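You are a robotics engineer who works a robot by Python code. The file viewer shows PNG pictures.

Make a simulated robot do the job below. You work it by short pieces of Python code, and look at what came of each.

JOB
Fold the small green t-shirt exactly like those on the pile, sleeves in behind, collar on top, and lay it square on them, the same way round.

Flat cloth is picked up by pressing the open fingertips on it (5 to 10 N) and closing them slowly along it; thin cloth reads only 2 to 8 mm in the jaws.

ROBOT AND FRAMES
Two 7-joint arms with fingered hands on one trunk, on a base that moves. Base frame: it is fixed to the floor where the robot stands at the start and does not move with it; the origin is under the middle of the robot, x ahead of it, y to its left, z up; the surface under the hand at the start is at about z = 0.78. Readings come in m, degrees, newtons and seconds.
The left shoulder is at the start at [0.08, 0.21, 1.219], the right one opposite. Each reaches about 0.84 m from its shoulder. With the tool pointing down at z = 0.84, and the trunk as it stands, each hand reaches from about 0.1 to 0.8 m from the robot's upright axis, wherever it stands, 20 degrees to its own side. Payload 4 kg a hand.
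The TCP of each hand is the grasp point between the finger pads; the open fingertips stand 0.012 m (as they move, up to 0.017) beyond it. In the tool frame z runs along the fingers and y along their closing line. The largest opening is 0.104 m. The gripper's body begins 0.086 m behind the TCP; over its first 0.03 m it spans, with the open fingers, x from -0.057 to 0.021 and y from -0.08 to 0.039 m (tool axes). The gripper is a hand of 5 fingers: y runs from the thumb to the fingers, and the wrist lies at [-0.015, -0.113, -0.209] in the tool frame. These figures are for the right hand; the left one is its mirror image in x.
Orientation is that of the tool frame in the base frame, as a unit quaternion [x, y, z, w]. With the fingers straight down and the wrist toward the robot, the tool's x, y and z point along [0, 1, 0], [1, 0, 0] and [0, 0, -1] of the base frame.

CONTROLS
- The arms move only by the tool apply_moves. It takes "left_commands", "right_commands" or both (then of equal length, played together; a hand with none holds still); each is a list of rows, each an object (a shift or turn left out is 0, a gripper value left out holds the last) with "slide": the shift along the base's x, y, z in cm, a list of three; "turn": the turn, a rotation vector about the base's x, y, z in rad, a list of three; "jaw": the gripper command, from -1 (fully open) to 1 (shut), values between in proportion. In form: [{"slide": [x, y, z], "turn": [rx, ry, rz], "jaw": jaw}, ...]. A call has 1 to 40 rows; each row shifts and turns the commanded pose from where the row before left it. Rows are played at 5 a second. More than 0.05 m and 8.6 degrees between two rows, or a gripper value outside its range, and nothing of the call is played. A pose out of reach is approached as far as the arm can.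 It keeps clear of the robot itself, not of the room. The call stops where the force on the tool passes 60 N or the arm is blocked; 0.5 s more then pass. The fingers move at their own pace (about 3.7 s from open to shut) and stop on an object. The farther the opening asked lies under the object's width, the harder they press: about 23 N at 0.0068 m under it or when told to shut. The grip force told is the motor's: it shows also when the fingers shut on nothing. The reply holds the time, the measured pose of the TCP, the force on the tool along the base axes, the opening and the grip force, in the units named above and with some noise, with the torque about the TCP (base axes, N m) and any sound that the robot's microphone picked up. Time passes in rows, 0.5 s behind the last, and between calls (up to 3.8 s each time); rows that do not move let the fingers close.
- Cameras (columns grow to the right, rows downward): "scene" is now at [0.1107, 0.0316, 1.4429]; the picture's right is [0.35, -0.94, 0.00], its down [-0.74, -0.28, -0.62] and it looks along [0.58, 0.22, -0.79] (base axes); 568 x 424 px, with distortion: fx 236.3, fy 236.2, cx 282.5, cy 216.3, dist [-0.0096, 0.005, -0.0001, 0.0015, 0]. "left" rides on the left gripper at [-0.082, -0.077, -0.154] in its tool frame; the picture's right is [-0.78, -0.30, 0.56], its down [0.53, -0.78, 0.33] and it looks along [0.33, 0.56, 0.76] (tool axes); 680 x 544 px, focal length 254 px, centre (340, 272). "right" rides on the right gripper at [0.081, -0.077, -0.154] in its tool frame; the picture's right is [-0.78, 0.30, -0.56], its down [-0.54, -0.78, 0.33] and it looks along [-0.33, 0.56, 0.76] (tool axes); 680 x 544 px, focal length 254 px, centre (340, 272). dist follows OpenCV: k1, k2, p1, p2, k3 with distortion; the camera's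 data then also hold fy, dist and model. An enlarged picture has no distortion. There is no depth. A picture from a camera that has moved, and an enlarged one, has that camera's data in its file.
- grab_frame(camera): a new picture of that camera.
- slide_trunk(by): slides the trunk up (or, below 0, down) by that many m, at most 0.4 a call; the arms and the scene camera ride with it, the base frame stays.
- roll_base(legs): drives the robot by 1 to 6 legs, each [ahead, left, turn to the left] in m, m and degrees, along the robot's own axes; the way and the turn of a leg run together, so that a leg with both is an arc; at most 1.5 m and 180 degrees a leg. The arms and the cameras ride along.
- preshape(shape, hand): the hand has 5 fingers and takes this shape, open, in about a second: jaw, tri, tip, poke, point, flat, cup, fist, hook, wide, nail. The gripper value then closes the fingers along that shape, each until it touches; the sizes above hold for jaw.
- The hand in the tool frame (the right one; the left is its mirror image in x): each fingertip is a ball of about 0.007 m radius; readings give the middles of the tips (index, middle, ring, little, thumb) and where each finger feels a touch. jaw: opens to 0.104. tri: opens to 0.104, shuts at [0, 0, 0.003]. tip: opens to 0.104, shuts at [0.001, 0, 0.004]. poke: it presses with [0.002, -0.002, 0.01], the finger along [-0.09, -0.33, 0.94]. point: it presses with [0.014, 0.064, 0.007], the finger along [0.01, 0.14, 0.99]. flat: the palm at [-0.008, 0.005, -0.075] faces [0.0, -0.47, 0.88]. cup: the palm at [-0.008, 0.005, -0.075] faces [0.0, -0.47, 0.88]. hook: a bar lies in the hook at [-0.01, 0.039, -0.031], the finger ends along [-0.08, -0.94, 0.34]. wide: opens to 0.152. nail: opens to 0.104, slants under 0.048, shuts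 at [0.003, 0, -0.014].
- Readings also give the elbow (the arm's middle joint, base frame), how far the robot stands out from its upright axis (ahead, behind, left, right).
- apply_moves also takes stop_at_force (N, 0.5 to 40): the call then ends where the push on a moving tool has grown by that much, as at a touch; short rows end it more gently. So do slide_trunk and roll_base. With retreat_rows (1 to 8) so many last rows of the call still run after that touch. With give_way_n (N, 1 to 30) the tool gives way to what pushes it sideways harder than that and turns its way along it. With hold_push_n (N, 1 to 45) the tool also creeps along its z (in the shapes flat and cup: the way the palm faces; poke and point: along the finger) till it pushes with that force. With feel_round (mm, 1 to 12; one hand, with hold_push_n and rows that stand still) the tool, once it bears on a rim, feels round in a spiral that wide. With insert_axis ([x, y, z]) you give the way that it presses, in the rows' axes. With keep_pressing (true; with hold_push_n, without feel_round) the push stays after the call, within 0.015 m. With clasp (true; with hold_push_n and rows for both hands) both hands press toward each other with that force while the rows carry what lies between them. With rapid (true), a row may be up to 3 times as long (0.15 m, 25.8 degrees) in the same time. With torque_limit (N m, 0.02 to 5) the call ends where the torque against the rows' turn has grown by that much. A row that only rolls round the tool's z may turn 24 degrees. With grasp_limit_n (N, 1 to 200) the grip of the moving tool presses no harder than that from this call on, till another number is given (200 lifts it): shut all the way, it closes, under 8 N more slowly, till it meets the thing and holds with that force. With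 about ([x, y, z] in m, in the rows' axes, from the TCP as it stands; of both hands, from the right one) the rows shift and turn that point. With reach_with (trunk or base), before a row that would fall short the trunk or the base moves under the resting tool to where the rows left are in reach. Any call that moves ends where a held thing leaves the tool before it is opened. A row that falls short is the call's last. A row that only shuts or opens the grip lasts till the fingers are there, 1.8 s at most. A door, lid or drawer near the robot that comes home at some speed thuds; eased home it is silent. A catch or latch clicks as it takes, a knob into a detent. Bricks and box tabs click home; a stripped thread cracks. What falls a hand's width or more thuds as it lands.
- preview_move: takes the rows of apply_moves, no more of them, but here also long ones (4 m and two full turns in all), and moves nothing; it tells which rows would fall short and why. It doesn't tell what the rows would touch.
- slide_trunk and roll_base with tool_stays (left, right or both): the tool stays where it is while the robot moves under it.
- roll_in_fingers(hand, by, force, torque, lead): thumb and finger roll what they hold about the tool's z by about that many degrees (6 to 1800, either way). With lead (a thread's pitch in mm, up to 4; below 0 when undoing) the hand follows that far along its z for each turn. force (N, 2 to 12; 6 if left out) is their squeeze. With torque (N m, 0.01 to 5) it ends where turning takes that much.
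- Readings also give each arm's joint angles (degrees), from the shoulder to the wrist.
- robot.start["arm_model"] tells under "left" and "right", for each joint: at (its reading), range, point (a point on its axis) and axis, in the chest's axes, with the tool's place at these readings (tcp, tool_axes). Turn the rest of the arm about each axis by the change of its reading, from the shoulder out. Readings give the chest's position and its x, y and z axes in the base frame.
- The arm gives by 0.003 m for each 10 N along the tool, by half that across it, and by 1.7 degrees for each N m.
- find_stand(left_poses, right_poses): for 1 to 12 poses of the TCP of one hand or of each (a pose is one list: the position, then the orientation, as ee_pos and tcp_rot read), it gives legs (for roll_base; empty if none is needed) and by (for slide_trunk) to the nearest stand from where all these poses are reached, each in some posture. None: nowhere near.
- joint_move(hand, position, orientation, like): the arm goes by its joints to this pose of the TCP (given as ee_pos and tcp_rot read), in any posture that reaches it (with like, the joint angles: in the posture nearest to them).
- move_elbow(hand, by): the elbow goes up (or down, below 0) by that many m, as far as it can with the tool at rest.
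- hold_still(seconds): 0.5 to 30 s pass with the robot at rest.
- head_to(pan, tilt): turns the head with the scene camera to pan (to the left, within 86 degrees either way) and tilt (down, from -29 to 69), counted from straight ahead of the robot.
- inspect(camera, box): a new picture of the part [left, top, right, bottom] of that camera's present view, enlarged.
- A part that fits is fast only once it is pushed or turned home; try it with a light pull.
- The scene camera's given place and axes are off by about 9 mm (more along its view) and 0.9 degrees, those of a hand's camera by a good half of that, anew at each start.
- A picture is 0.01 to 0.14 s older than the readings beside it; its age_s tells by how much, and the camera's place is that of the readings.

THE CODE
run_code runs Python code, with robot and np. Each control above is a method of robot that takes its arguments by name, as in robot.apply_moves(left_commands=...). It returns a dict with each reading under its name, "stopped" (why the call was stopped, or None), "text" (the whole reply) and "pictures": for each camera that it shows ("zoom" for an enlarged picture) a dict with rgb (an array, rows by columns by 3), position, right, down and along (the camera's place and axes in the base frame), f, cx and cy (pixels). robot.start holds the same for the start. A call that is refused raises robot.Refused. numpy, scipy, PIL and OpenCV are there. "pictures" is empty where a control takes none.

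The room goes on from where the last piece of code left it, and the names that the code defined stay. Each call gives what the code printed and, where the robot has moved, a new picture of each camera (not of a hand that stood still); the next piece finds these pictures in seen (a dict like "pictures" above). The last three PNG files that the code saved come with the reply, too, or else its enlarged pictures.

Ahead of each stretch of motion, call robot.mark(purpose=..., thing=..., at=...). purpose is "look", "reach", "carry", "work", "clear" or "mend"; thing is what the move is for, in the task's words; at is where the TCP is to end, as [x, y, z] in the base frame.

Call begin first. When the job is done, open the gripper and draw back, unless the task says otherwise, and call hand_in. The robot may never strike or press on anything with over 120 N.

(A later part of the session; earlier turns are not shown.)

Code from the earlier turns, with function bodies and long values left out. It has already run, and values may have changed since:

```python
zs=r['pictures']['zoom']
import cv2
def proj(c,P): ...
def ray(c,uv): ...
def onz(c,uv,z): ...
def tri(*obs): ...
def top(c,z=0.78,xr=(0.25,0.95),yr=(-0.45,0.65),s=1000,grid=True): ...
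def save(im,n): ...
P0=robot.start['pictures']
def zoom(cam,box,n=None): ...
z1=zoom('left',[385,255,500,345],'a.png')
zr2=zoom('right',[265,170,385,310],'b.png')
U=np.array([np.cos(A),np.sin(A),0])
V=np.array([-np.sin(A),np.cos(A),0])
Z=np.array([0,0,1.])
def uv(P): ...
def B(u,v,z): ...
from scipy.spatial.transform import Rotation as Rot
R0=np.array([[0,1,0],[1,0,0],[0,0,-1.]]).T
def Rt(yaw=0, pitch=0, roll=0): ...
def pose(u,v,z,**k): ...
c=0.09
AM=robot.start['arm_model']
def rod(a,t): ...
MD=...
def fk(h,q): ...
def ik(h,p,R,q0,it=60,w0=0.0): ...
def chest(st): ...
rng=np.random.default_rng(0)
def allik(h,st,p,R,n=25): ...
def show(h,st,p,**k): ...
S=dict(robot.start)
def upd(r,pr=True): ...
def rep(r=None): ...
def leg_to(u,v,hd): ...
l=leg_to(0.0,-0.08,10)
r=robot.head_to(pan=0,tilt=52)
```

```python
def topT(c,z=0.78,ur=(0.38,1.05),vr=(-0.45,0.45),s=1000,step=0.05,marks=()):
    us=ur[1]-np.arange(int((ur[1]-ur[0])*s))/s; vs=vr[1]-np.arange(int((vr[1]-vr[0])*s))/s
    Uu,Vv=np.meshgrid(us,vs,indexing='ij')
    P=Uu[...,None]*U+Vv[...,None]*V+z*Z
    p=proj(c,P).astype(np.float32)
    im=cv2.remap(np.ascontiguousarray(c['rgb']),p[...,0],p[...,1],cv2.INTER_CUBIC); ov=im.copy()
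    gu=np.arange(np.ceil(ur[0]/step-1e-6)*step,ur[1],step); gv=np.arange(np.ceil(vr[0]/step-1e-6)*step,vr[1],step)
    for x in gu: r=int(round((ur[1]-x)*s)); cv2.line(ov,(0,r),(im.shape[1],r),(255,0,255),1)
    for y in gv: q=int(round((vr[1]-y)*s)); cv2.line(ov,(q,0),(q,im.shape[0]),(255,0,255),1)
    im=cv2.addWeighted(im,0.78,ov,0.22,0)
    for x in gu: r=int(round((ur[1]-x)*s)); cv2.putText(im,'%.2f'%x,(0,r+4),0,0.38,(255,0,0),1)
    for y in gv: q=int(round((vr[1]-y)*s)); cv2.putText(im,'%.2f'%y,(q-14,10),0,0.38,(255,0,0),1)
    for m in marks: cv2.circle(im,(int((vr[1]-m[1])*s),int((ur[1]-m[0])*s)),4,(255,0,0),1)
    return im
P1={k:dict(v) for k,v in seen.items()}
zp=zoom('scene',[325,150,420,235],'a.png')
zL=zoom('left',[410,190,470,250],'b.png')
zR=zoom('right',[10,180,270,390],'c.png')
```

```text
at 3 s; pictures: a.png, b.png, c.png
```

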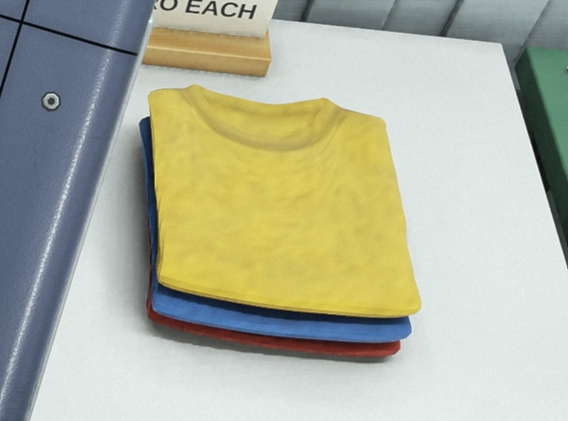

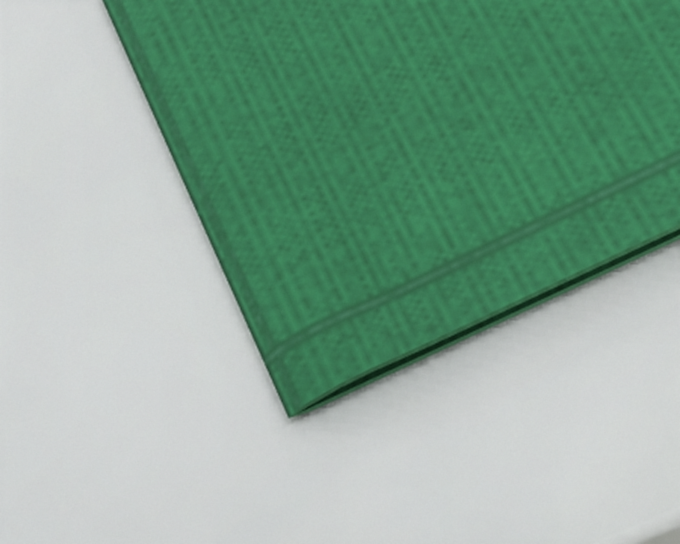

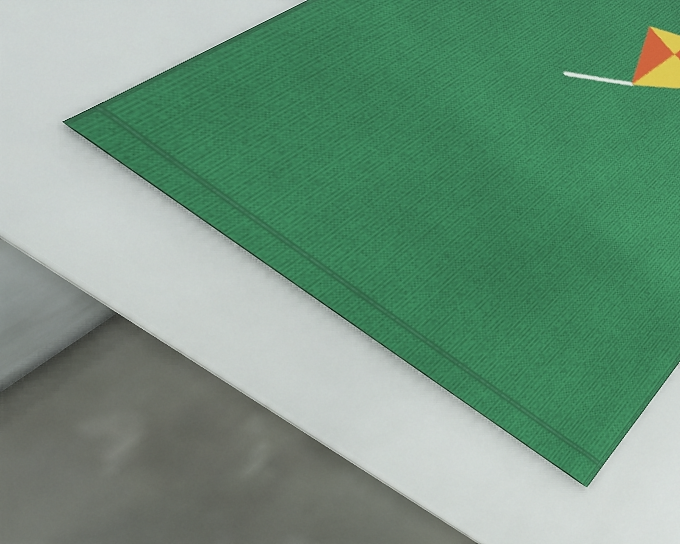

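```python
def T(*o):
    P,e=tri(*o); return uv(P),np.round(e,4)
print('hemL',T((zL,(289,416)),(zR,(63,122)),(z1,(185,422)),(zs,(52,319))))
print('hemR',T((zR,(587,486)),(P0['right'],(166.5,338.5)),(P0['left'],(585.5,179)),(zs,(342,354)),(P1['left'],(677,122))))
for n,a,b in [('FL',(149,93),(259,73)),('NL',(159,283),(198,360)),('NR',(421,313),(476,470)),('FR',(386,120),(498,208)),('cL',(194,85),(317,79)),('cR',(325,98),(448,153))]:
    print(n,T((zp,a),(zr2,b)),uv(onz(zp,a,0.825)))
from scipy.interpolate import PchipInterpolator, CubicSpline
def cur(h):
    R=Rot.from_euler('z',-12.6,degrees=True)*Rot.from_quat(S[h+'_tcp_rot'])*Rot.from_matrix(R0).inv()
    y,p,ro=R.as_euler('ZYX',degrees=True); return np.r_[uv(S[h+'_ee_pos']),y,-p,ro]
def J(g): return float(np.clip(1-g/0.052,-1,1))
def rows_from(h,W,jaws=None):
    # W: list of [u,v,z,yaw,pitch,roll]
    p=np.array(S[h+'_ee_pos']);R=Rot.from_quat(S[h+'_tcp_rot']);out=[]
    for i,w in enumerate(W):
        p2=B(*w[:3]);R2=Rt(*w[3:6])
        d={'slide':((p2-p)*100).tolist(),'turn':(R2*R.inv()).as_rotvec().tolist()}
        if jaws is not None and jaws[i] is not None: d['jaw']=float(jaws[i])
        out.append(d);p,R=p2,R2
    return out
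def curve(h,way,n,ts=None,ease=True):
    K=np.vstack([cur(h)]+[np.array(w,float) for w in way])
    if ts is None: ts=np.linspace(0,1,len(K))
    f=PchipInterpolator(ts,K) if len(K)>2 else (lambda s: K[0]+np.outer(s,K[1]-K[0]))
    s=np.arange(1,n+1)/n
    if ease: s=0.35*s+0.65*(0.5-0.5*np.cos(np.pi*s))
    return f(s)
def chk(rows): return max(np.linalg.norm(r['slide']) for r in rows).round(2),np.degrees(max(np.linalg.norm(r['turn']) for r in rows)).round(1)
def prev(L=None,R=None):
    k={}
    if L is not None:k['left_commands']=L;print('L',chk(L))
    if R is not None:k['right_commands']=R;print('R',chk(R))
    t=robot.preview_move(**k)['text'];print('\n'.join(x for x in t.split('\n') if 'fingertips at' not in x))
n=12
L=rows_from('left',curve('left',[[.45,.28,.94,3,0,0],[.512,.264,.825,0,0,0]],n,ts=[0,.55,1]),[J(.04)]*n)
Rr=rows_from('right',curve('right',[[.513,-.021,.825,0,0,0]],n),[J(.04)]*n)
prev(L,Rr)
```

```text
hemL (array([0.4866, 0.2894, 0.776 ]), array([0.0011, 0.0011, 0.0017, 0.0026]))
hemR (array([ 0.4913, -0.0471,  0.7654]), array([0.0024, 0.0015, 0.0016, 0.0019, 0.0008]))
FL (array([ 0.8466, -0.1771,  0.8346]), array([0.0003, 0.0003])) [ 0.858  -0.1787  0.825 ]
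NL (array([ 0.6675, -0.1891,  0.8165]), array([0.0001, 0.0001])) [ 0.6599 -0.1872  0.825 ]
NR (array([ 0.6642, -0.3628,  0.8245]), array([0.0005, 0.0005])) [ 0.6632 -0.3621  0.825 ]
FR (array([ 0.8527, -0.3586,  0.8289]), array([0.0001, 0.0001])) [ 0.8576 -0.3606  0.825 ]
cL (array([ 0.8733, -0.2146,  0.8267]), array([0.0012, 0.0012])) [ 0.8738 -0.2141  0.825 ]
cR (array([ 0.8786, -0.3171,  0.8235]), array([0.0007, 0.0007])) [ 0.8757 -0.3159  0.825 ]
L (np.float64(4.04), np.float64(1.3))
R (np.float64(3.08), np.float64(1.1))
every row is in reach
at 3 s; pictures: scene
```

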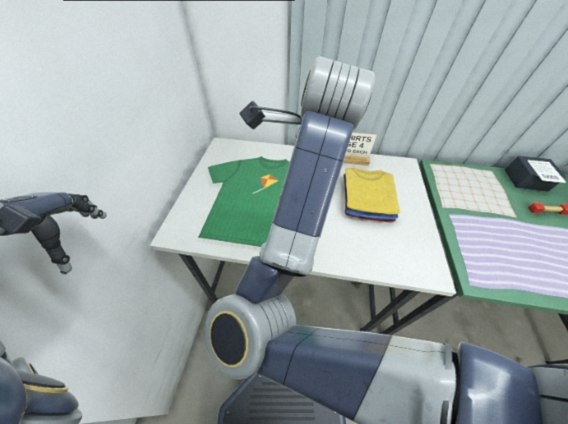

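```python
n=13
L=rows_from('left',curve('left',[[.45,.28,.94,3,0,0],[.518,.264,.822,0,0,0]],n,ts=[0,.55,1]),[J(.04)]*n)
Rr=rows_from('right',curve('right',[[.519,-.021,.822,0,0,0]],n),[J(.04)]*n)
robot.mark(purpose='reach',thing='green t-shirt, hem corners',at=B(.518,.264,.795).tolist())
r=upd(robot.apply_moves(left_commands=L,right_commands=Rr))
print(S['left_fingertips'],S['right_fingertips'])
```

```text
left uvz [0.518  0.2624 0.8235] ypr 0.2 -0.2 0.0 F [-1.2  2.1  2.3] gap 0.0402 grip 0.1 elbow [0.11  0.303 0.974] q [51.4, 37.1, -64.3, 81.8, 31.0, -61.5, 3.9]
right uvz [ 0.5183 -0.0226  0.8226] ypr 0.2 0.1 0.2 F [-0.6  1.8 -0.6] gap 0.0402 grip 0.0 elbow [ 0.112 -0.095  0.976] q [-74.1, 37.2, 70.0, 84.9, -43.3, -61.4, 14.3]
t 7.0 base [-0.005  -0.0745] hd 9.6 chest z 1.2188 out [0.64, 0.27, 0.43, 0.3]
[[-0.0059, 0.0269, 0.0043], [0.0113, 0.027, 0.0045], [0.0266, 0.0282, 0.0002], [0.0435, 0.0302, -0.0124], [0.0001, -0.0269, 0.0029]] [[0.0058, 0.0273, 0.0036], [-0.0106, 0.027, 0.004], [-0.0272, 0.0287, -0.0012], [-0.0435, 0.0298, -0.0121], [-0.0005, -0.0264, 0.0029]]
at 7 s; pictures: scene, right, left
```

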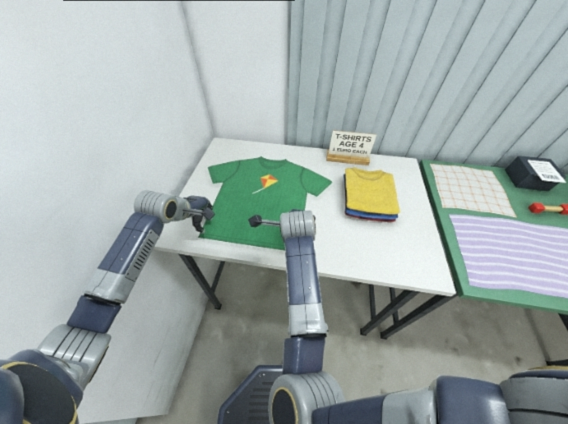

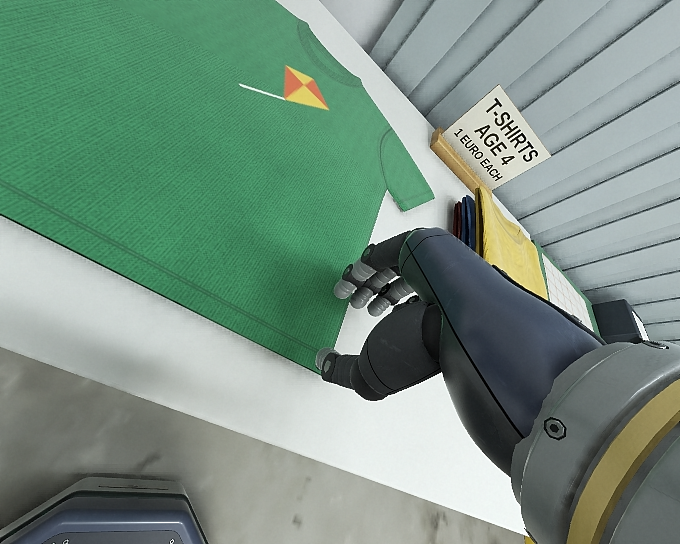

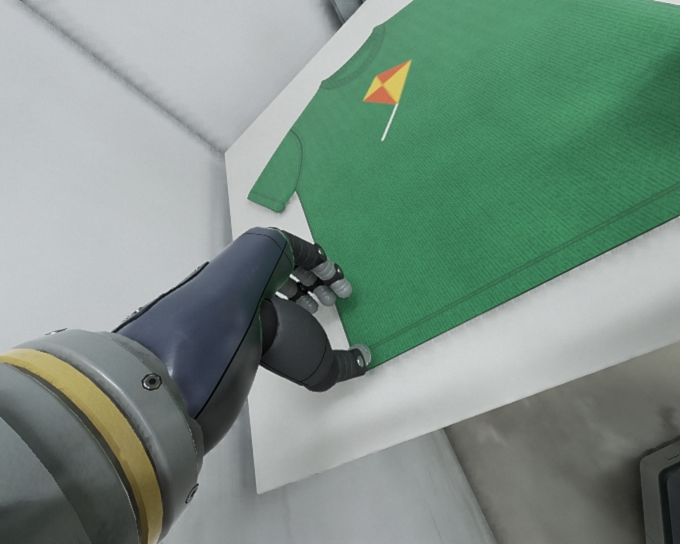

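```python
def tips(h):
    return np.array([uv(np.array(S[h+'_ee_pos'])+Rot.from_quat(S[h+'_tcp_rot']).apply(t)) for t in S[h+'_fingertips']])
P2={k:dict(v) for k,v in seen.items()}
a=topT(seen['left'],0.778,(.42,.62),(.15,.35),2500,0.02,tips('left')); b=topT(seen['right'],0.778,(.42,.62),(-.12,.08),2500,0.02,tips('right'))
save(np.hstack([a,b]),'a.png')
print(T((seen['left'],(383,140)),(seen['right'],(240,85)),(zR,(566,73))))
print(T((seen['left'],(411,60)),(seen['right'],(329,110))))
```

```text
(array([0.7143, 0.1588, 0.7744]), array([0.0035, 0.003 , 0.0006]))
(array([0.8062, 0.0741, 0.7711]), array([0.0037, 0.0037]))
at 7 s; pictures: a.png
```

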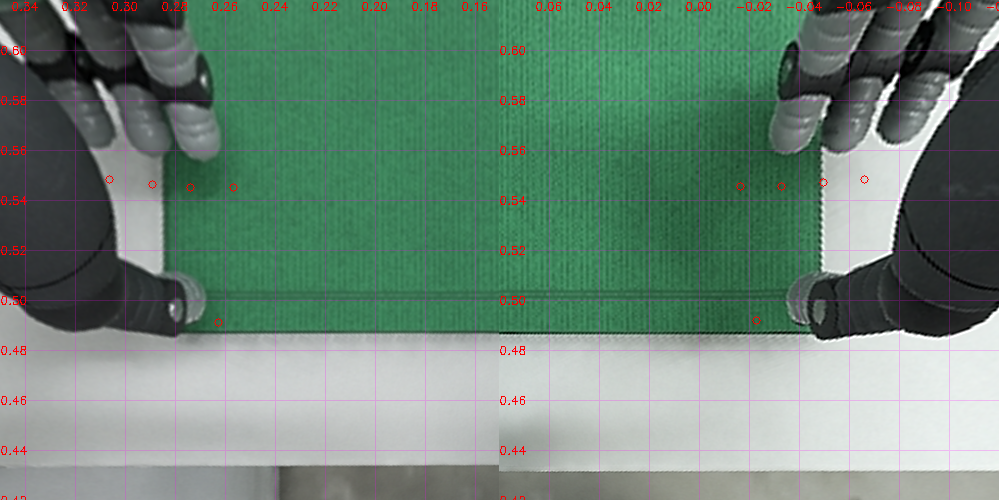

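```python
def go(Lw=None,Rw=None,n=8,ts=None,jl=None,jr=None,ease=True,preview=False,**kw):
    k={}
    for h,w,j in(('left',Lw,jl),('right',Rw,jr)):
        if w is None: continue
        jj=None if j is None else (list(j) if np.ndim(j) else [j]*n)
        k[h+'_commands']=rows_from(h,curve(h,w,n,ts,ease),jj)
    if preview: return prev(k.get('left_commands'),k.get('right_commands'))
    return upd(robot.apply_moves(**k,**kw))
def pinch(hands,g,f=7,npress=6):
    gs=list(np.arange(g-0.004,0.003,-0.004))+[0,0,0]
    rows=[{'jaw':J(g)}]*npress+[{'jaw':J(x)} for x in gs]
    return upd(robot.apply_moves(**{h+'_commands':rows for h in hands},hold_push_n=f))
go([[.521,.261,.797,0,0,0]],[[.521,-.023,.797,0,0,0]],n=4)
r=pinch(('left','right'),0.04); print(r['text'][:300])
zL=zoom('left',[280,260,440,390],'a.png'); zR=zoom('right',[240,260,400,390],'b.png')
```

```text
left uvz [0.5205 0.2612 0.7966] ypr -0.3 0.2 -0.0 F [-0.6  0.9  2.7] gap 0.0402 grip 0.0 elbow [0.106 0.296 0.969] q [51.0, 35.1, -64.7, 78.1, 30.3, -56.7, 1.9]
right uvz [ 0.521  -0.0225  0.7974] ypr -0.1 -0.0 -0.2 F [-1.6  2.2 -0.6] gap 0.0402 grip 0.1 elbow [ 0.114 -0.101  0.971] q [-73.3, 35.7, 70.2, 80.9, -43.7, -58.0, 17.1]
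t 8.1 base [-0.005  -0.0745] hd 9.6 chest z 1.2188 out [0.64, 0.27, 0.42, 0.3]
left uvz [0.5202 0.2612 0.7928] ypr -0.3 0.4 -0.1 F [-1.4  2.4  8.4] gap 0.0047 grip 23.2 elbow [0.107 0.294 0.968] q [50.8, 34.8, -64.6, 77.2, 30.2, -55.9, 1.5]
right uvz [ 0.5214 -0.0222  0.7923] ypr -0.3 0.5 -0.1 F [-1.7  2.3  8.3] gap 0.0055 grip 23.1 elbow [ 0.114 -0.104  0.969] q [-73.1, 35.0, 70.1, 79.9, -43.5, -56.7, 18.0]
t 14.6 base [-0.005  -0.0745] hd 9.6 chest z 1.2188 out [0.62, 0.27, 0.42, 0.3]
t: 14.6
left_ee_pos: [0.4507, 0.3684, 0.7928]
left_tcp_rot: [0.627, 0.779, 0.002, 0.003]
left_contact_force: [-1.9, 2.0, 8.4]
left_mean force: [-0.73, 1.24, 6.36]
left_ft_torque: [-0.27, -0.01, -0.42]
left_finger_gap: 0.0047
left_finger_force: 23.2
left_shape: jaw
left_fingertips: [[-0.0061, 0.0097,
at 15 s; pictures: scene, right, left, a.png, b.png
```

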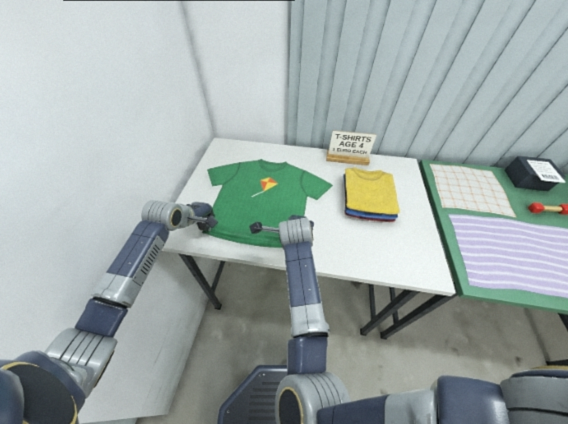

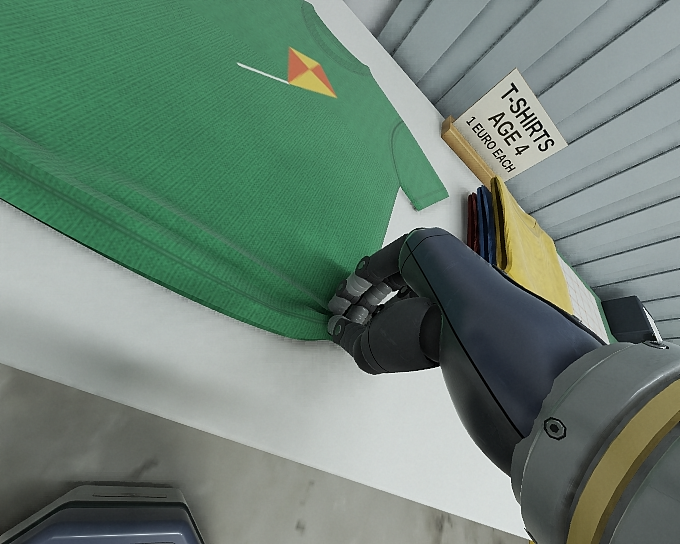

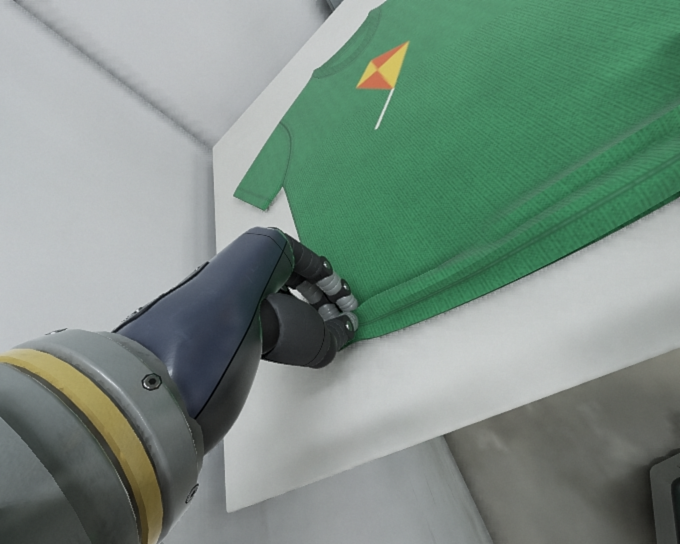

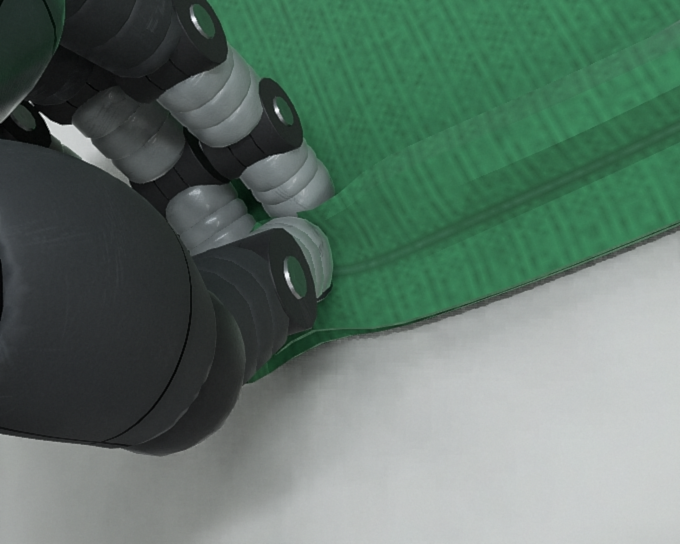

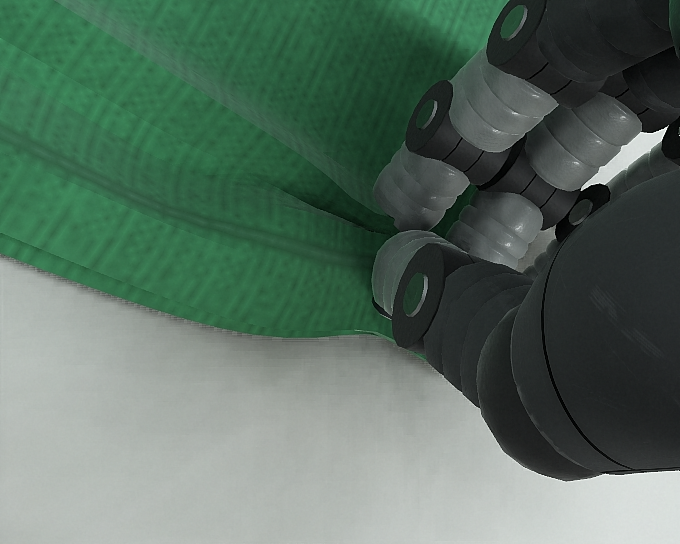

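```python
def simpath(h,W,st=None,q=None,every=3):
    if st is None: cp=np.array(S['chest position']);cR=np.array(S['chest axes']).T
    else: cp,cR=chest(st)
    q=np.array(S[h+'_joint angles']) if q is None else q
    out=[]
    for i,w in enumerate(W):
        q,e=ik(h,cR.T@(B(*w[:3])-cp),cR.T@Rt(*w[3:6]).as_matrix(),q)
        pts=fk(h,q)[2]; out.append((q,uv(cR@pts[3]+cp),uv(cR@pts[5]+cp),e))
        if every and (i%every==every-1 or i==len(W)-1): print(h,np.round(w,3),'q',q.round(0),'elb',out[-1][1].round(2),'wr',out[-1][2].round(2),'e %.4f'%e)
    return out
# check of the model against the last move
K=np.linspace([.2883,.3527,1.0579,9.6,0,0],cur('left'),15); simpath('left',K,q=MD['left']['at'],every=15)
K=np.linspace([.5048,-.0335,1.0962,9.6,0,0],cur('right'),15); simpath('right',K,q=MD['right']['at'],every=15)
wayL=[[.518,.256,.89,0,16,0],[.505,.242,1.02,0,46,0],[.488,.227,1.14,0,72,0],[.475,.217,1.23,0,88,0]]
wayR=[[w[0],w[1]-.284]+w[2:] for w in wayL]
simpath('left',curve('left',wayL,24),every=4);simpath('right',curve('right',wayR,24),every=4)
go(wayL,wayR,n=24,preview=True)
```

```text
left [ 0.52   0.261  0.793 -0.259  0.394 -0.124] q [ 47.  32. -56.  76.  28. -58.  -3.] elb [0.11 0.27 0.96] wr [0.41 0.28 1.  ] e 0.0000
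right [ 0.521 -0.022  0.792 -0.259  0.483 -0.052] q [-73.  36.  70.  79. -44. -56.  18.] elb [ 0.11 -0.1   0.97] wr [ 0.41 -0.04  1.  ] e 0.0000
left [ 0.52   0.26   0.829 -0.11   5.239 -0.052] q [ 54.  34. -64.  84.  29. -56.   1.] elb [0.09 0.29 0.96] wr [0.39 0.28 1.03] e 0.0000
left [ 0.517  0.255  0.904  0.    18.664  0.   ] q [ 62.  28. -64.  98.  28. -53.  -1.] elb [0.07 0.27 0.95] wr [0.34 0.27 1.07] e 0.0000
left [ 0.505  0.242  1.02   0.    46.     0.   ] q [ 78.  14. -69. 114.  35. -37. -18.] elb [0.02 0.21 0.93] wr [0.28 0.26 1.08] e 0.0000
left [ 0.49   0.228  1.128  0.    69.553  0.   ] q [ 89.  10. -79. 119.  56. -19. -39.] elb [0.01 0.19 0.92] wr [0.25 0.24 1.09] e 0.0000
left [ 0.48   0.221  1.197  0.    82.57   0.   ] q [ 83.  17. -78. 121.  63.  -5. -41.] elb [0.02 0.23 0.93] wr [0.26 0.24 1.11] e 0.0000
left [ 0.475  0.217  1.23   0.    88.     0.   ] q [ 76.  20. -72. 122.  64.  -1. -40.] elb [0.03 0.24 0.93] wr [0.26 0.23 1.12] e 0.0001
right [ 0.521 -0.024  0.828 -0.11   5.285 -0.022] q [-77.  34.  69.  86. -45. -58.  19.] elb [ 0.1  -0.11  0.97] wr [ 0.39 -0.04  1.03] e 0.0000
right [ 0.517 -0.029  0.904  0.    18.657  0.   ] q [-86.  30.  68.  99. -49. -56.  24.] elb [ 0.08 -0.13  0.95] wr [ 0.34 -0.04  1.07] e 0.0000
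right [ 0.505 -0.042  1.02   0.    46.     0.   ] q [-102.   17.   68.  112.  -69.  -49.   44.] elb [ 0.06 -0.2   0.93] wr [ 0.28 -0.06  1.08] e 0.0000
right [ 0.49  -0.056  1.128  0.    69.553  0.   ] q [-105.   10.   65.  117.  -91.  -43.   62.] elb [ 0.08 -0.24  0.92] wr [ 0.25 -0.07  1.09] e 0.0000
right [ 0.48  -0.063  1.197  0.    82.57   0.   ] q [-100.   12.   62.  120. -106.  -34.   70.] elb [ 0.08 -0.23  0.92] wr [ 0.26 -0.08  1.11] e 0.0000
right [ 0.475 -0.067  1.23   0.    88.     0.   ] q [ -95.   15.   59.  121. -112.  -29.   74.] elb [ 0.08 -0.21  0.93] wr [ 0.26 -0.08  1.12] e 0.0001
L (np.float64(3.1), np.float64(7.4))
R (np.float64(3.1), np.float64(7.4))
every row is in reach
at 15 s; pictures: scene
```

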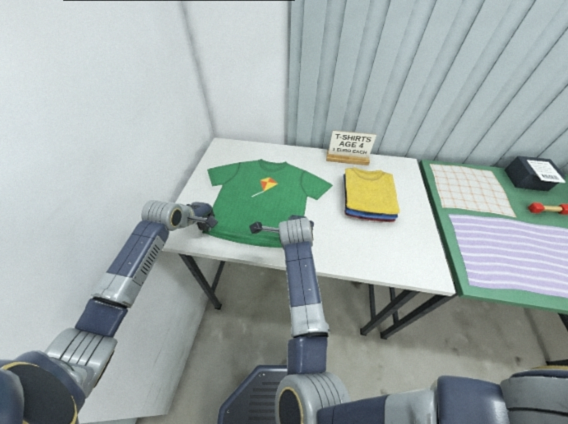

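```python
robot.mark(purpose='work',thing='green t-shirt, turn it face down',at=B(.475,.217,1.23).tolist())
r=go([[.519,.258,.86,0,10,0],[.514,.251,.94,0,27,0]],[[.519,-.026,.86,0,10,0],[.514,-.033,.94,0,27,0]],n=9)
zs2=zoom('scene',[170,120,370,270],'a.png')
```

```text
left uvz [0.5139 0.2513 0.9376] ypr 0.1 26.6 0.0 F [0.3 1.7 0.3] gap 0.002 grip 23.1 elbow [0.049 0.252 0.939] q [66.8, 22.8, -64.7, 104.9, 27.3, -49.9, -5.0]
right uvz [ 0.5137 -0.0332  0.9368] ypr 0.3 26.2 -0.1 F [-0.   2.6 -1.1] gap 0.0035 grip 23.8 elbow [ 0.069 -0.158  0.944] q [-91.7, 25.0, 67.9, 104.6, -52.8, -54.8, 28.7]
t 17.5 base [-0.005  -0.0745] hd 9.6 chest z 1.2186 out [0.6, 0.27, 0.38, 0.28]
at 18 s; pictures: scene, right, left, a.png
```

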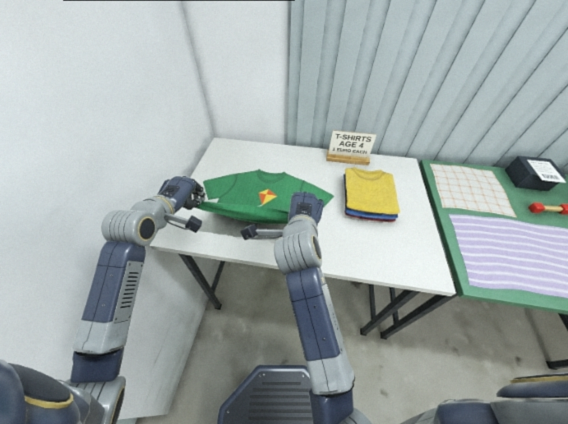

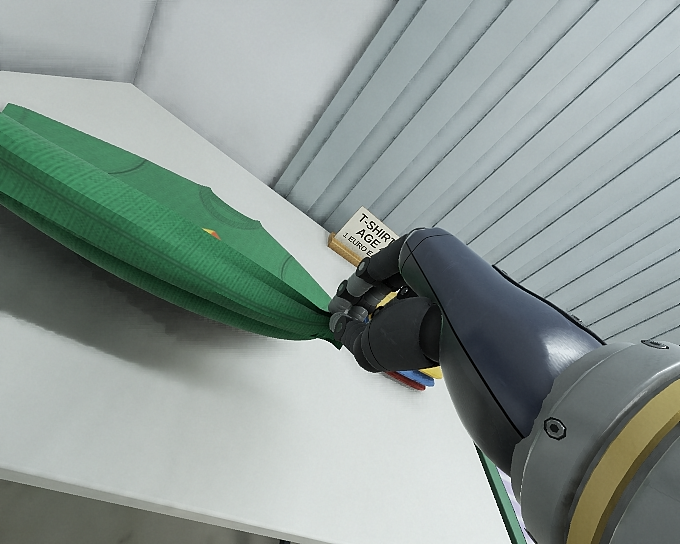

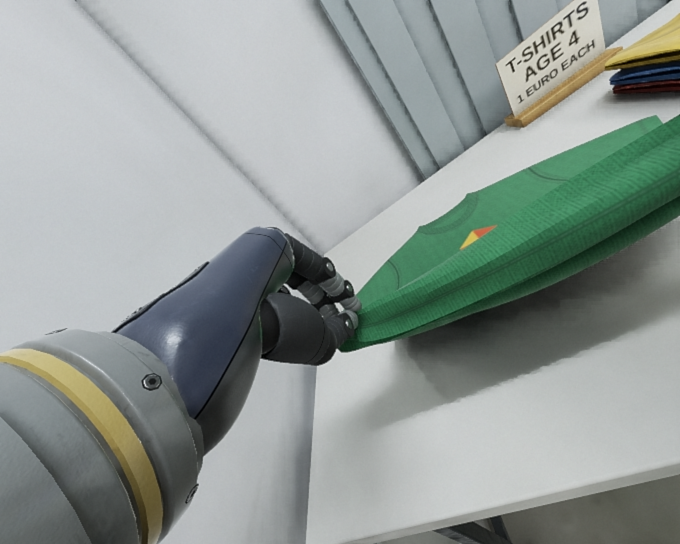

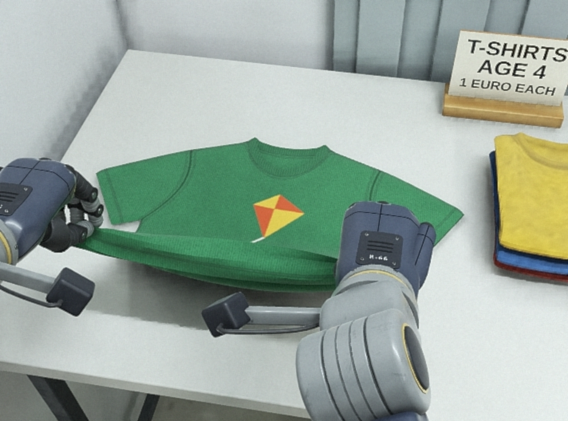

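```python
wayL=[[.503,.240,1.04,0,50,0],[.488,.227,1.14,0,71,0],[.475,.217,1.225,0,85,0]]
wayR=[[w[0],w[1]-.284]+w[2:] for w in wayL]
r=go(wayL,wayR,n=20,ts=[0,.27,.56,1])
```

```text
left uvz [0.4748 0.2163 1.2247] ypr 1.0 85.0 -0.9 F [-1.4  0.5  0.3] gap 0.002 grip 22.8 elbow [0.035 0.215 0.926] q [71.1, 15.1, -64.5, 123.8, 52.2, -8.3, -31.2]
right uvz [ 0.4749 -0.0676  1.2239] ypr -1.3 84.9 1.0 F [ 1.5  1.4 -4. ] gap 0.0035 grip 23.0 elbow [ 0.096 -0.23   0.921] q [-82.9, 11.0, 43.1, 122.5, -100.9, -36.1, 64.3]
t 22.1 base [-0.005  -0.0745] hd 9.6 chest z 1.2182 out [0.54, 0.27, 0.34, 0.28]
at 22 s; pictures: scene, right, left
```

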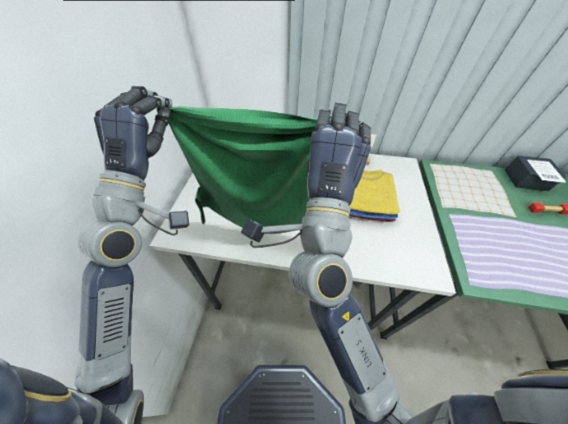

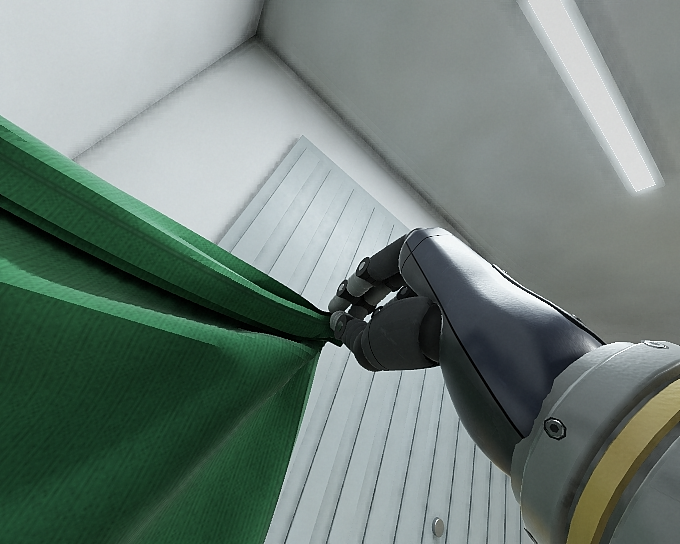

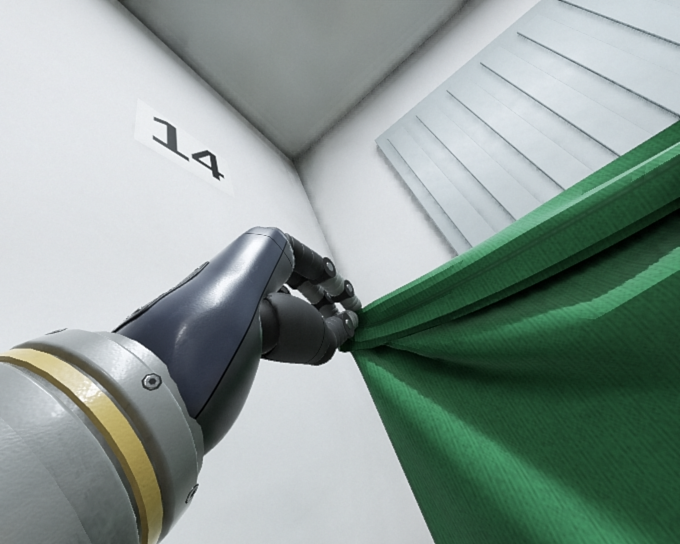

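```python
zs2=zoom('scene',[160,90,350,260],'a.png')
zs3=zoom('scene',[185,180,305,260],'b.png')
for p in [(.475,.075,.78),(.475,.075,.81),(.55,.075,.78),(.475,.3,.78),(.475,.3,.9),(.427,.075,.78)]: print(p,proj(zs3,B(*p)))
```

```text
(0.475, 0.075, 0.78) [359.1066 347.0808]
(0.475, 0.075, 0.81) [355.8152 324.0897]
(0.55, 0.075, 0.78) [382.526 257.188]
(0.475, 0.3, 0.78) [ 45.127  299.4257]
(0.475, 0.3, 0.9) [-12.3813 194.4448]
(0.427, 0.075, 0.78) [342.5875 410.4872]
at 23 s; pictures: a.png, b.png
```

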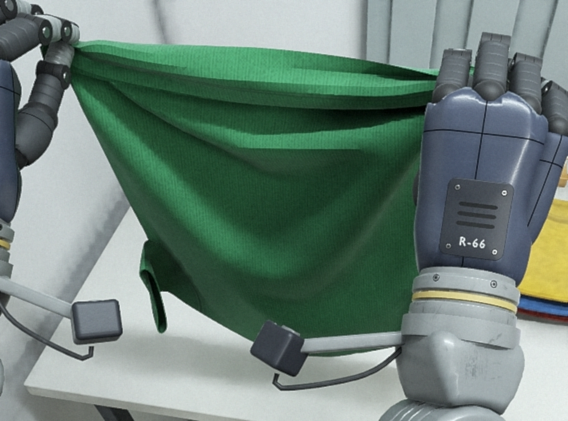

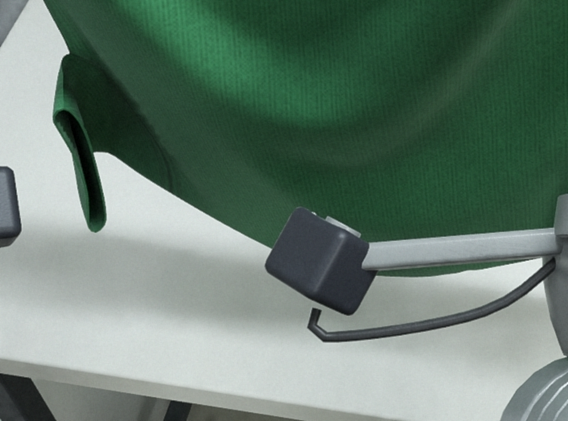

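```python
zs3=zoom('scene',[240,200,320,255],'a.png')
im=zs3['rgb'].astype(float); save(np.clip((im/255)**0.6*300-30,0,255).astype(np.uint8),'b.png')
zs4=zoom('right',[0,380,300,544],'c.png')
```

```text
at 23 s; pictures: a.png, b.png, c.png
```

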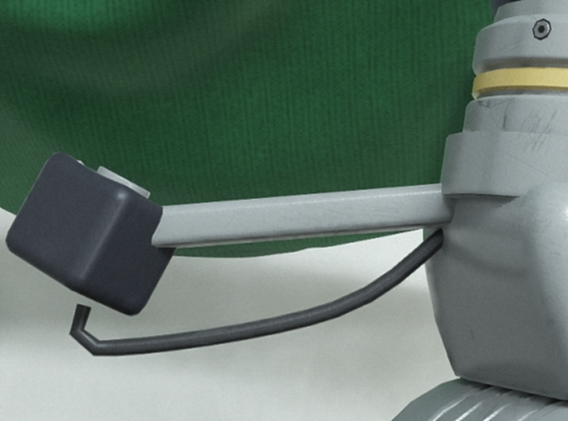

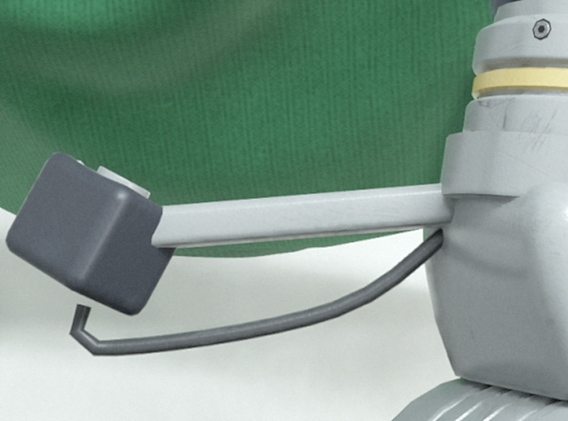

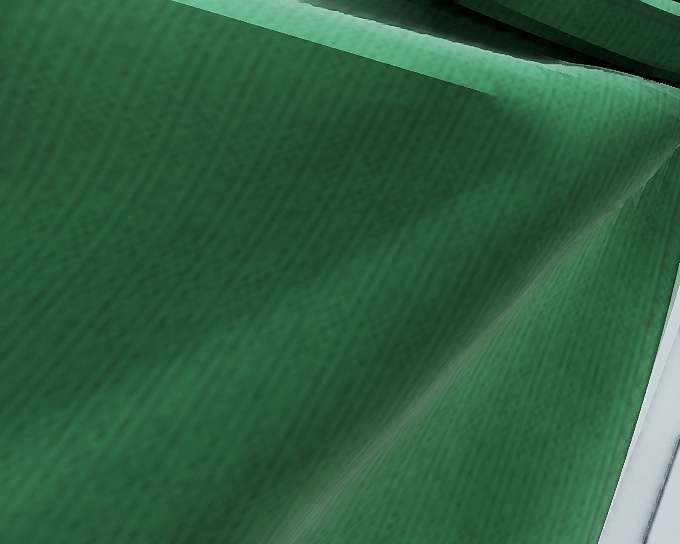

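```python
sc=robot.grab_frame(camera='scene')['pictures']['scene']
zs3=zoom('scene',[185,180,305,260])
for n,p in dict(shoulder=(170,188),tip=(97,231),low=(55,115),pit=(73,55),bulge=(430,276)).items():
    print(n,[uv(onz(zs3,p,z)).round(3).tolist() for z in (.78,.82,.86,.90,.95)])
wayL=[[.47,.219,1.275,0,92,0]]; wayR=[[.47,-.069,1.275,0,92,0]]
go(wayL,wayR,n=5,preview=True)
```

```text
shoulder [[0.585, 0.246, 0.78], [0.556, 0.228, 0.82], [0.528, 0.21, 0.86], [0.499, 0.191, 0.9], [0.463, 0.168, 0.95]]
tip [[0.537, 0.286, 0.78], [0.512, 0.265, 0.82], [0.486, 0.244, 0.86], [0.46, 0.224, 0.9], [0.428, 0.198, 0.95]]
low [[0.64, 0.36, 0.78], [0.608, 0.335, 0.82], [0.576, 0.31, 0.86], [0.544, 0.285, 0.9], [0.504, 0.253, 0.95]]
pit [[0.706, 0.372, 0.78], [0.67, 0.346, 0.82], [0.634, 0.32, 0.86], [0.598, 0.294, 0.9], [0.553, 0.261, 0.95]]
bulge [[0.54, 0.038, 0.78], [0.514, 0.033, 0.82], [0.488, 0.027, 0.86], [0.462, 0.021, 0.9], [0.43, 0.014, 0.95]]
L (np.float64(1.37), np.float64(1.9))
R (np.float64(1.39), np.float64(1.9))
every row is in reach
at 23 s; pictures: scene, 042_zoom.png
```

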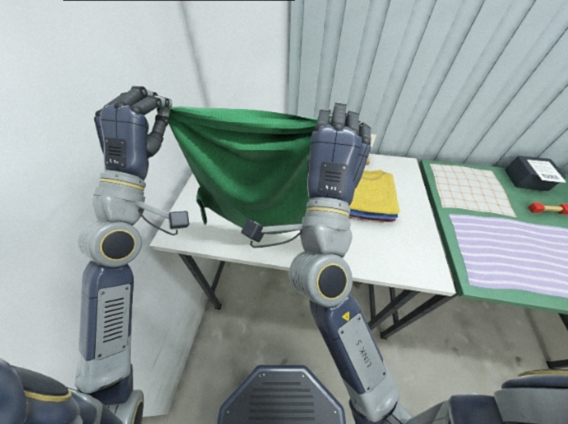

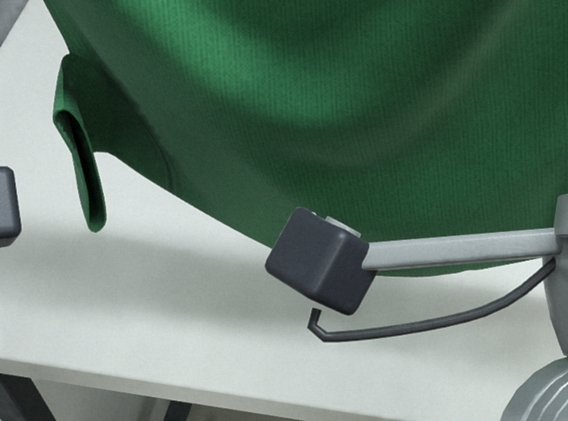

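```python
r=go(wayL,wayR,n=5)
zs3=zoom('scene',[165,150,335,260],'a.png')
```

```text
left uvz [0.4701 0.2196 1.2756] ypr 179.9 87.9 179.9 F [ 0.7 -0.3  0.4] gap 0.002 grip 22.8 elbow [0.063 0.229 0.931] q [56.3, 19.5, -49.2, 123.6, 48.1, -6.2, -24.9]
right uvz [ 0.4697 -0.0683  1.2758] ypr -179.2 87.6 179.5 F [-1.3 -1.7 -3.1] gap 0.0031 grip 22.9 elbow [ 0.098 -0.194  0.928] q [-79.9, 17.7, 43.3, 123.5, -106.8, -26.3, 65.7]
t 24.4 base [-0.005  -0.0745] hd 9.6 chest z 1.2184 out [0.53, 0.27, 0.35, 0.28]
at 25 s; pictures: scene, right, left, a.png
```

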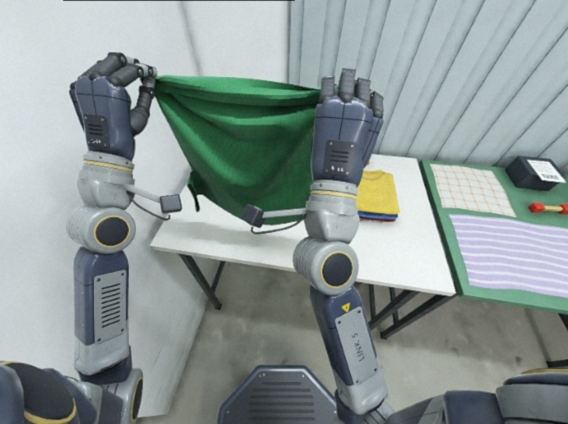

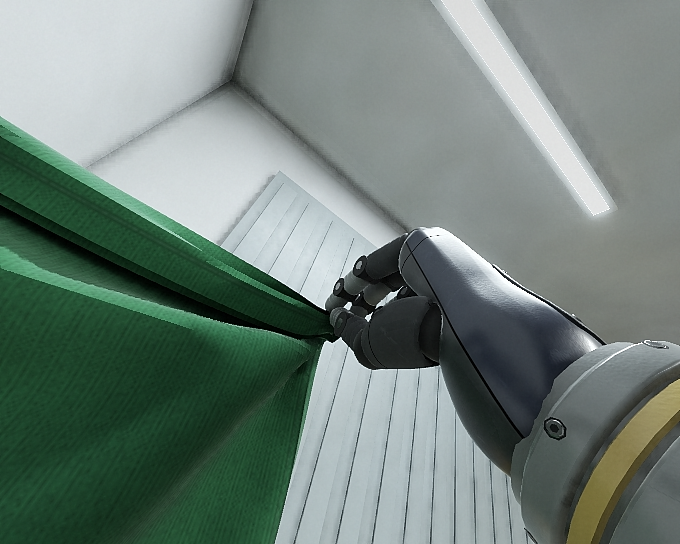

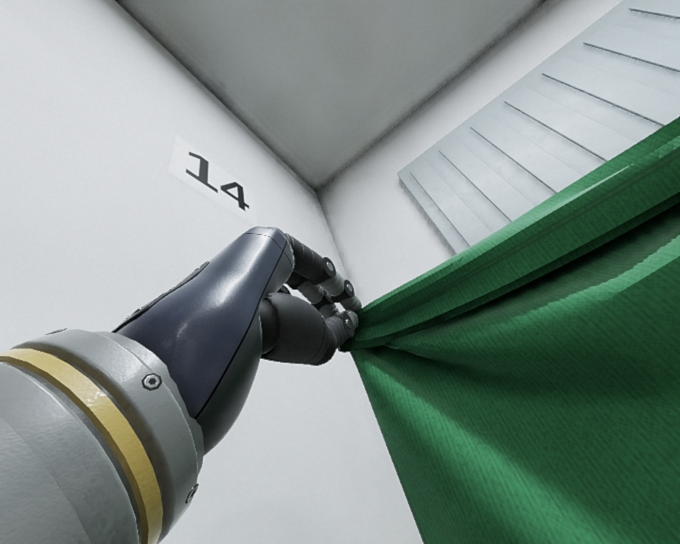

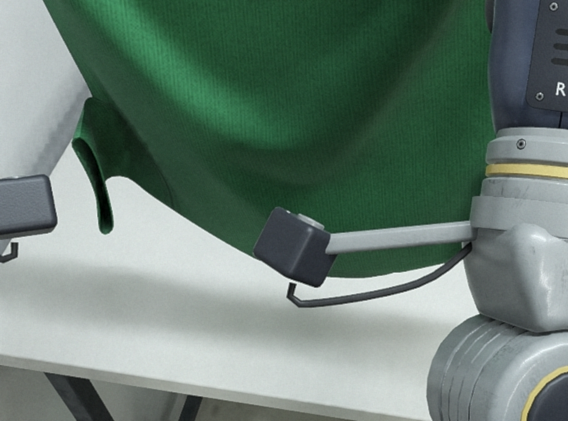

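```python
zb=zoom('scene',[175,165,255,225],'a.png')
old=dict(sc); old['position']=sc['position']+B(-.005,.001,.051)
save(cv2.resize(sc['rgb'][175:235,180:260],None,fx=7.1,fy=7.1,interpolation=cv2.INTER_CUBIC),'b.png')
zo=dict(zs2); zo['position']=old['position']
for n,a,b in [('tip',(163,332),(107,234)),('pit',(151,239),(90,98)),('notch',(166,291),(116,177)),('shoulder',(202,310),(174,203))]:
    print(n,T((zo,a),(zs3,b)))
```

```text
tip (array([0.3781, 0.1632, 1.0703]), array([0.0014, 0.0014]))
pit (array([0.4499, 0.1912, 1.1118]), array([0.0014, 0.0014]))
notch (array([0.4397, 0.1885, 1.0506]), array([0.0008, 0.0008]))
shoulder (array([0.4353, 0.1513, 1.0348]), array([0.0011, 0.0011]))
at 25 s; pictures: a.png, b.png
```

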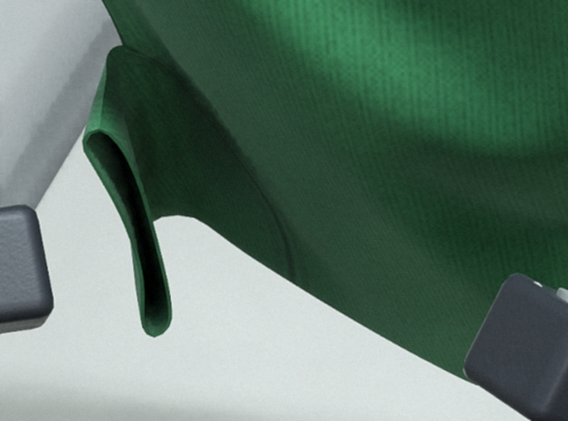

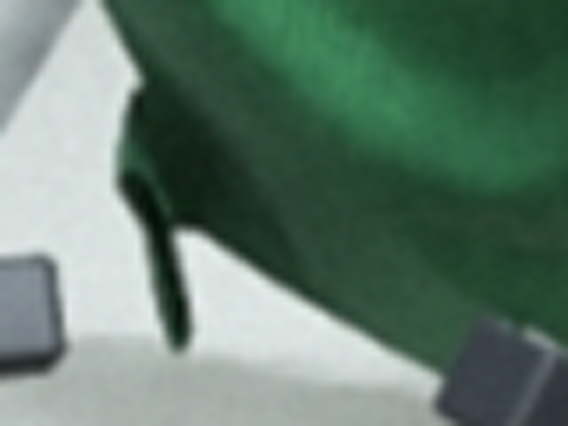

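```python
for n,p in dict(shoulder=(174,203),tip=(107,234),low=(76,140),pit=(90,98),bulge=(350,278),b2=(450,258)).items():
    print(n,[uv(onz(zs3,p,z)).round(3).tolist() for z in (.82,.86,.90,.95,1.0,1.05)])
zb=zoom('scene',[235,185,315,240],'a.png')
zc=zoom('scene',[140,55,340,195],'b.png')
zd=zoom('left',[325,270,425,370],'c.png')
```

```text
shoulder [[0.607, 0.26, 0.82], [0.575, 0.24, 0.86], [0.543, 0.219, 0.9], [0.504, 0.194, 0.95], [0.464, 0.168, 1.0], [0.424, 0.143, 1.05]]
tip [[0.556, 0.313, 0.82], [0.527, 0.289, 0.86], [0.499, 0.265, 0.9], [0.463, 0.236, 0.95], [0.427, 0.206, 1.0], [0.391, 0.176, 1.05]]
low [[0.678, 0.4, 0.82], [0.642, 0.37, 0.86], [0.605, 0.341, 0.9], [0.56, 0.304, 0.95], [0.514, 0.268, 1.0], [0.469, 0.231, 1.05]]
pit [[0.747, 0.412, 0.82], [0.706, 0.382, 0.86], [0.665, 0.352, 0.9], [0.614, 0.314, 0.95], [0.563, 0.277, 1.0], [0.512, 0.239, 1.05]]
bulge [[0.544, 0.059, 0.82], [0.516, 0.051, 0.86], [0.488, 0.044, 0.9], [0.453, 0.034, 0.95], [0.419, 0.025, 1.0], [0.384, 0.016, 1.05]]
b2 [[0.585, -0.034, 0.82], [0.554, -0.036, 0.86], [0.524, -0.037, 0.9], [0.486, -0.039, 0.95], [0.448, -0.041, 1.0], [0.41, -0.043, 1.05]]
at 25 s; pictures: a.png, b.png, c.png
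```

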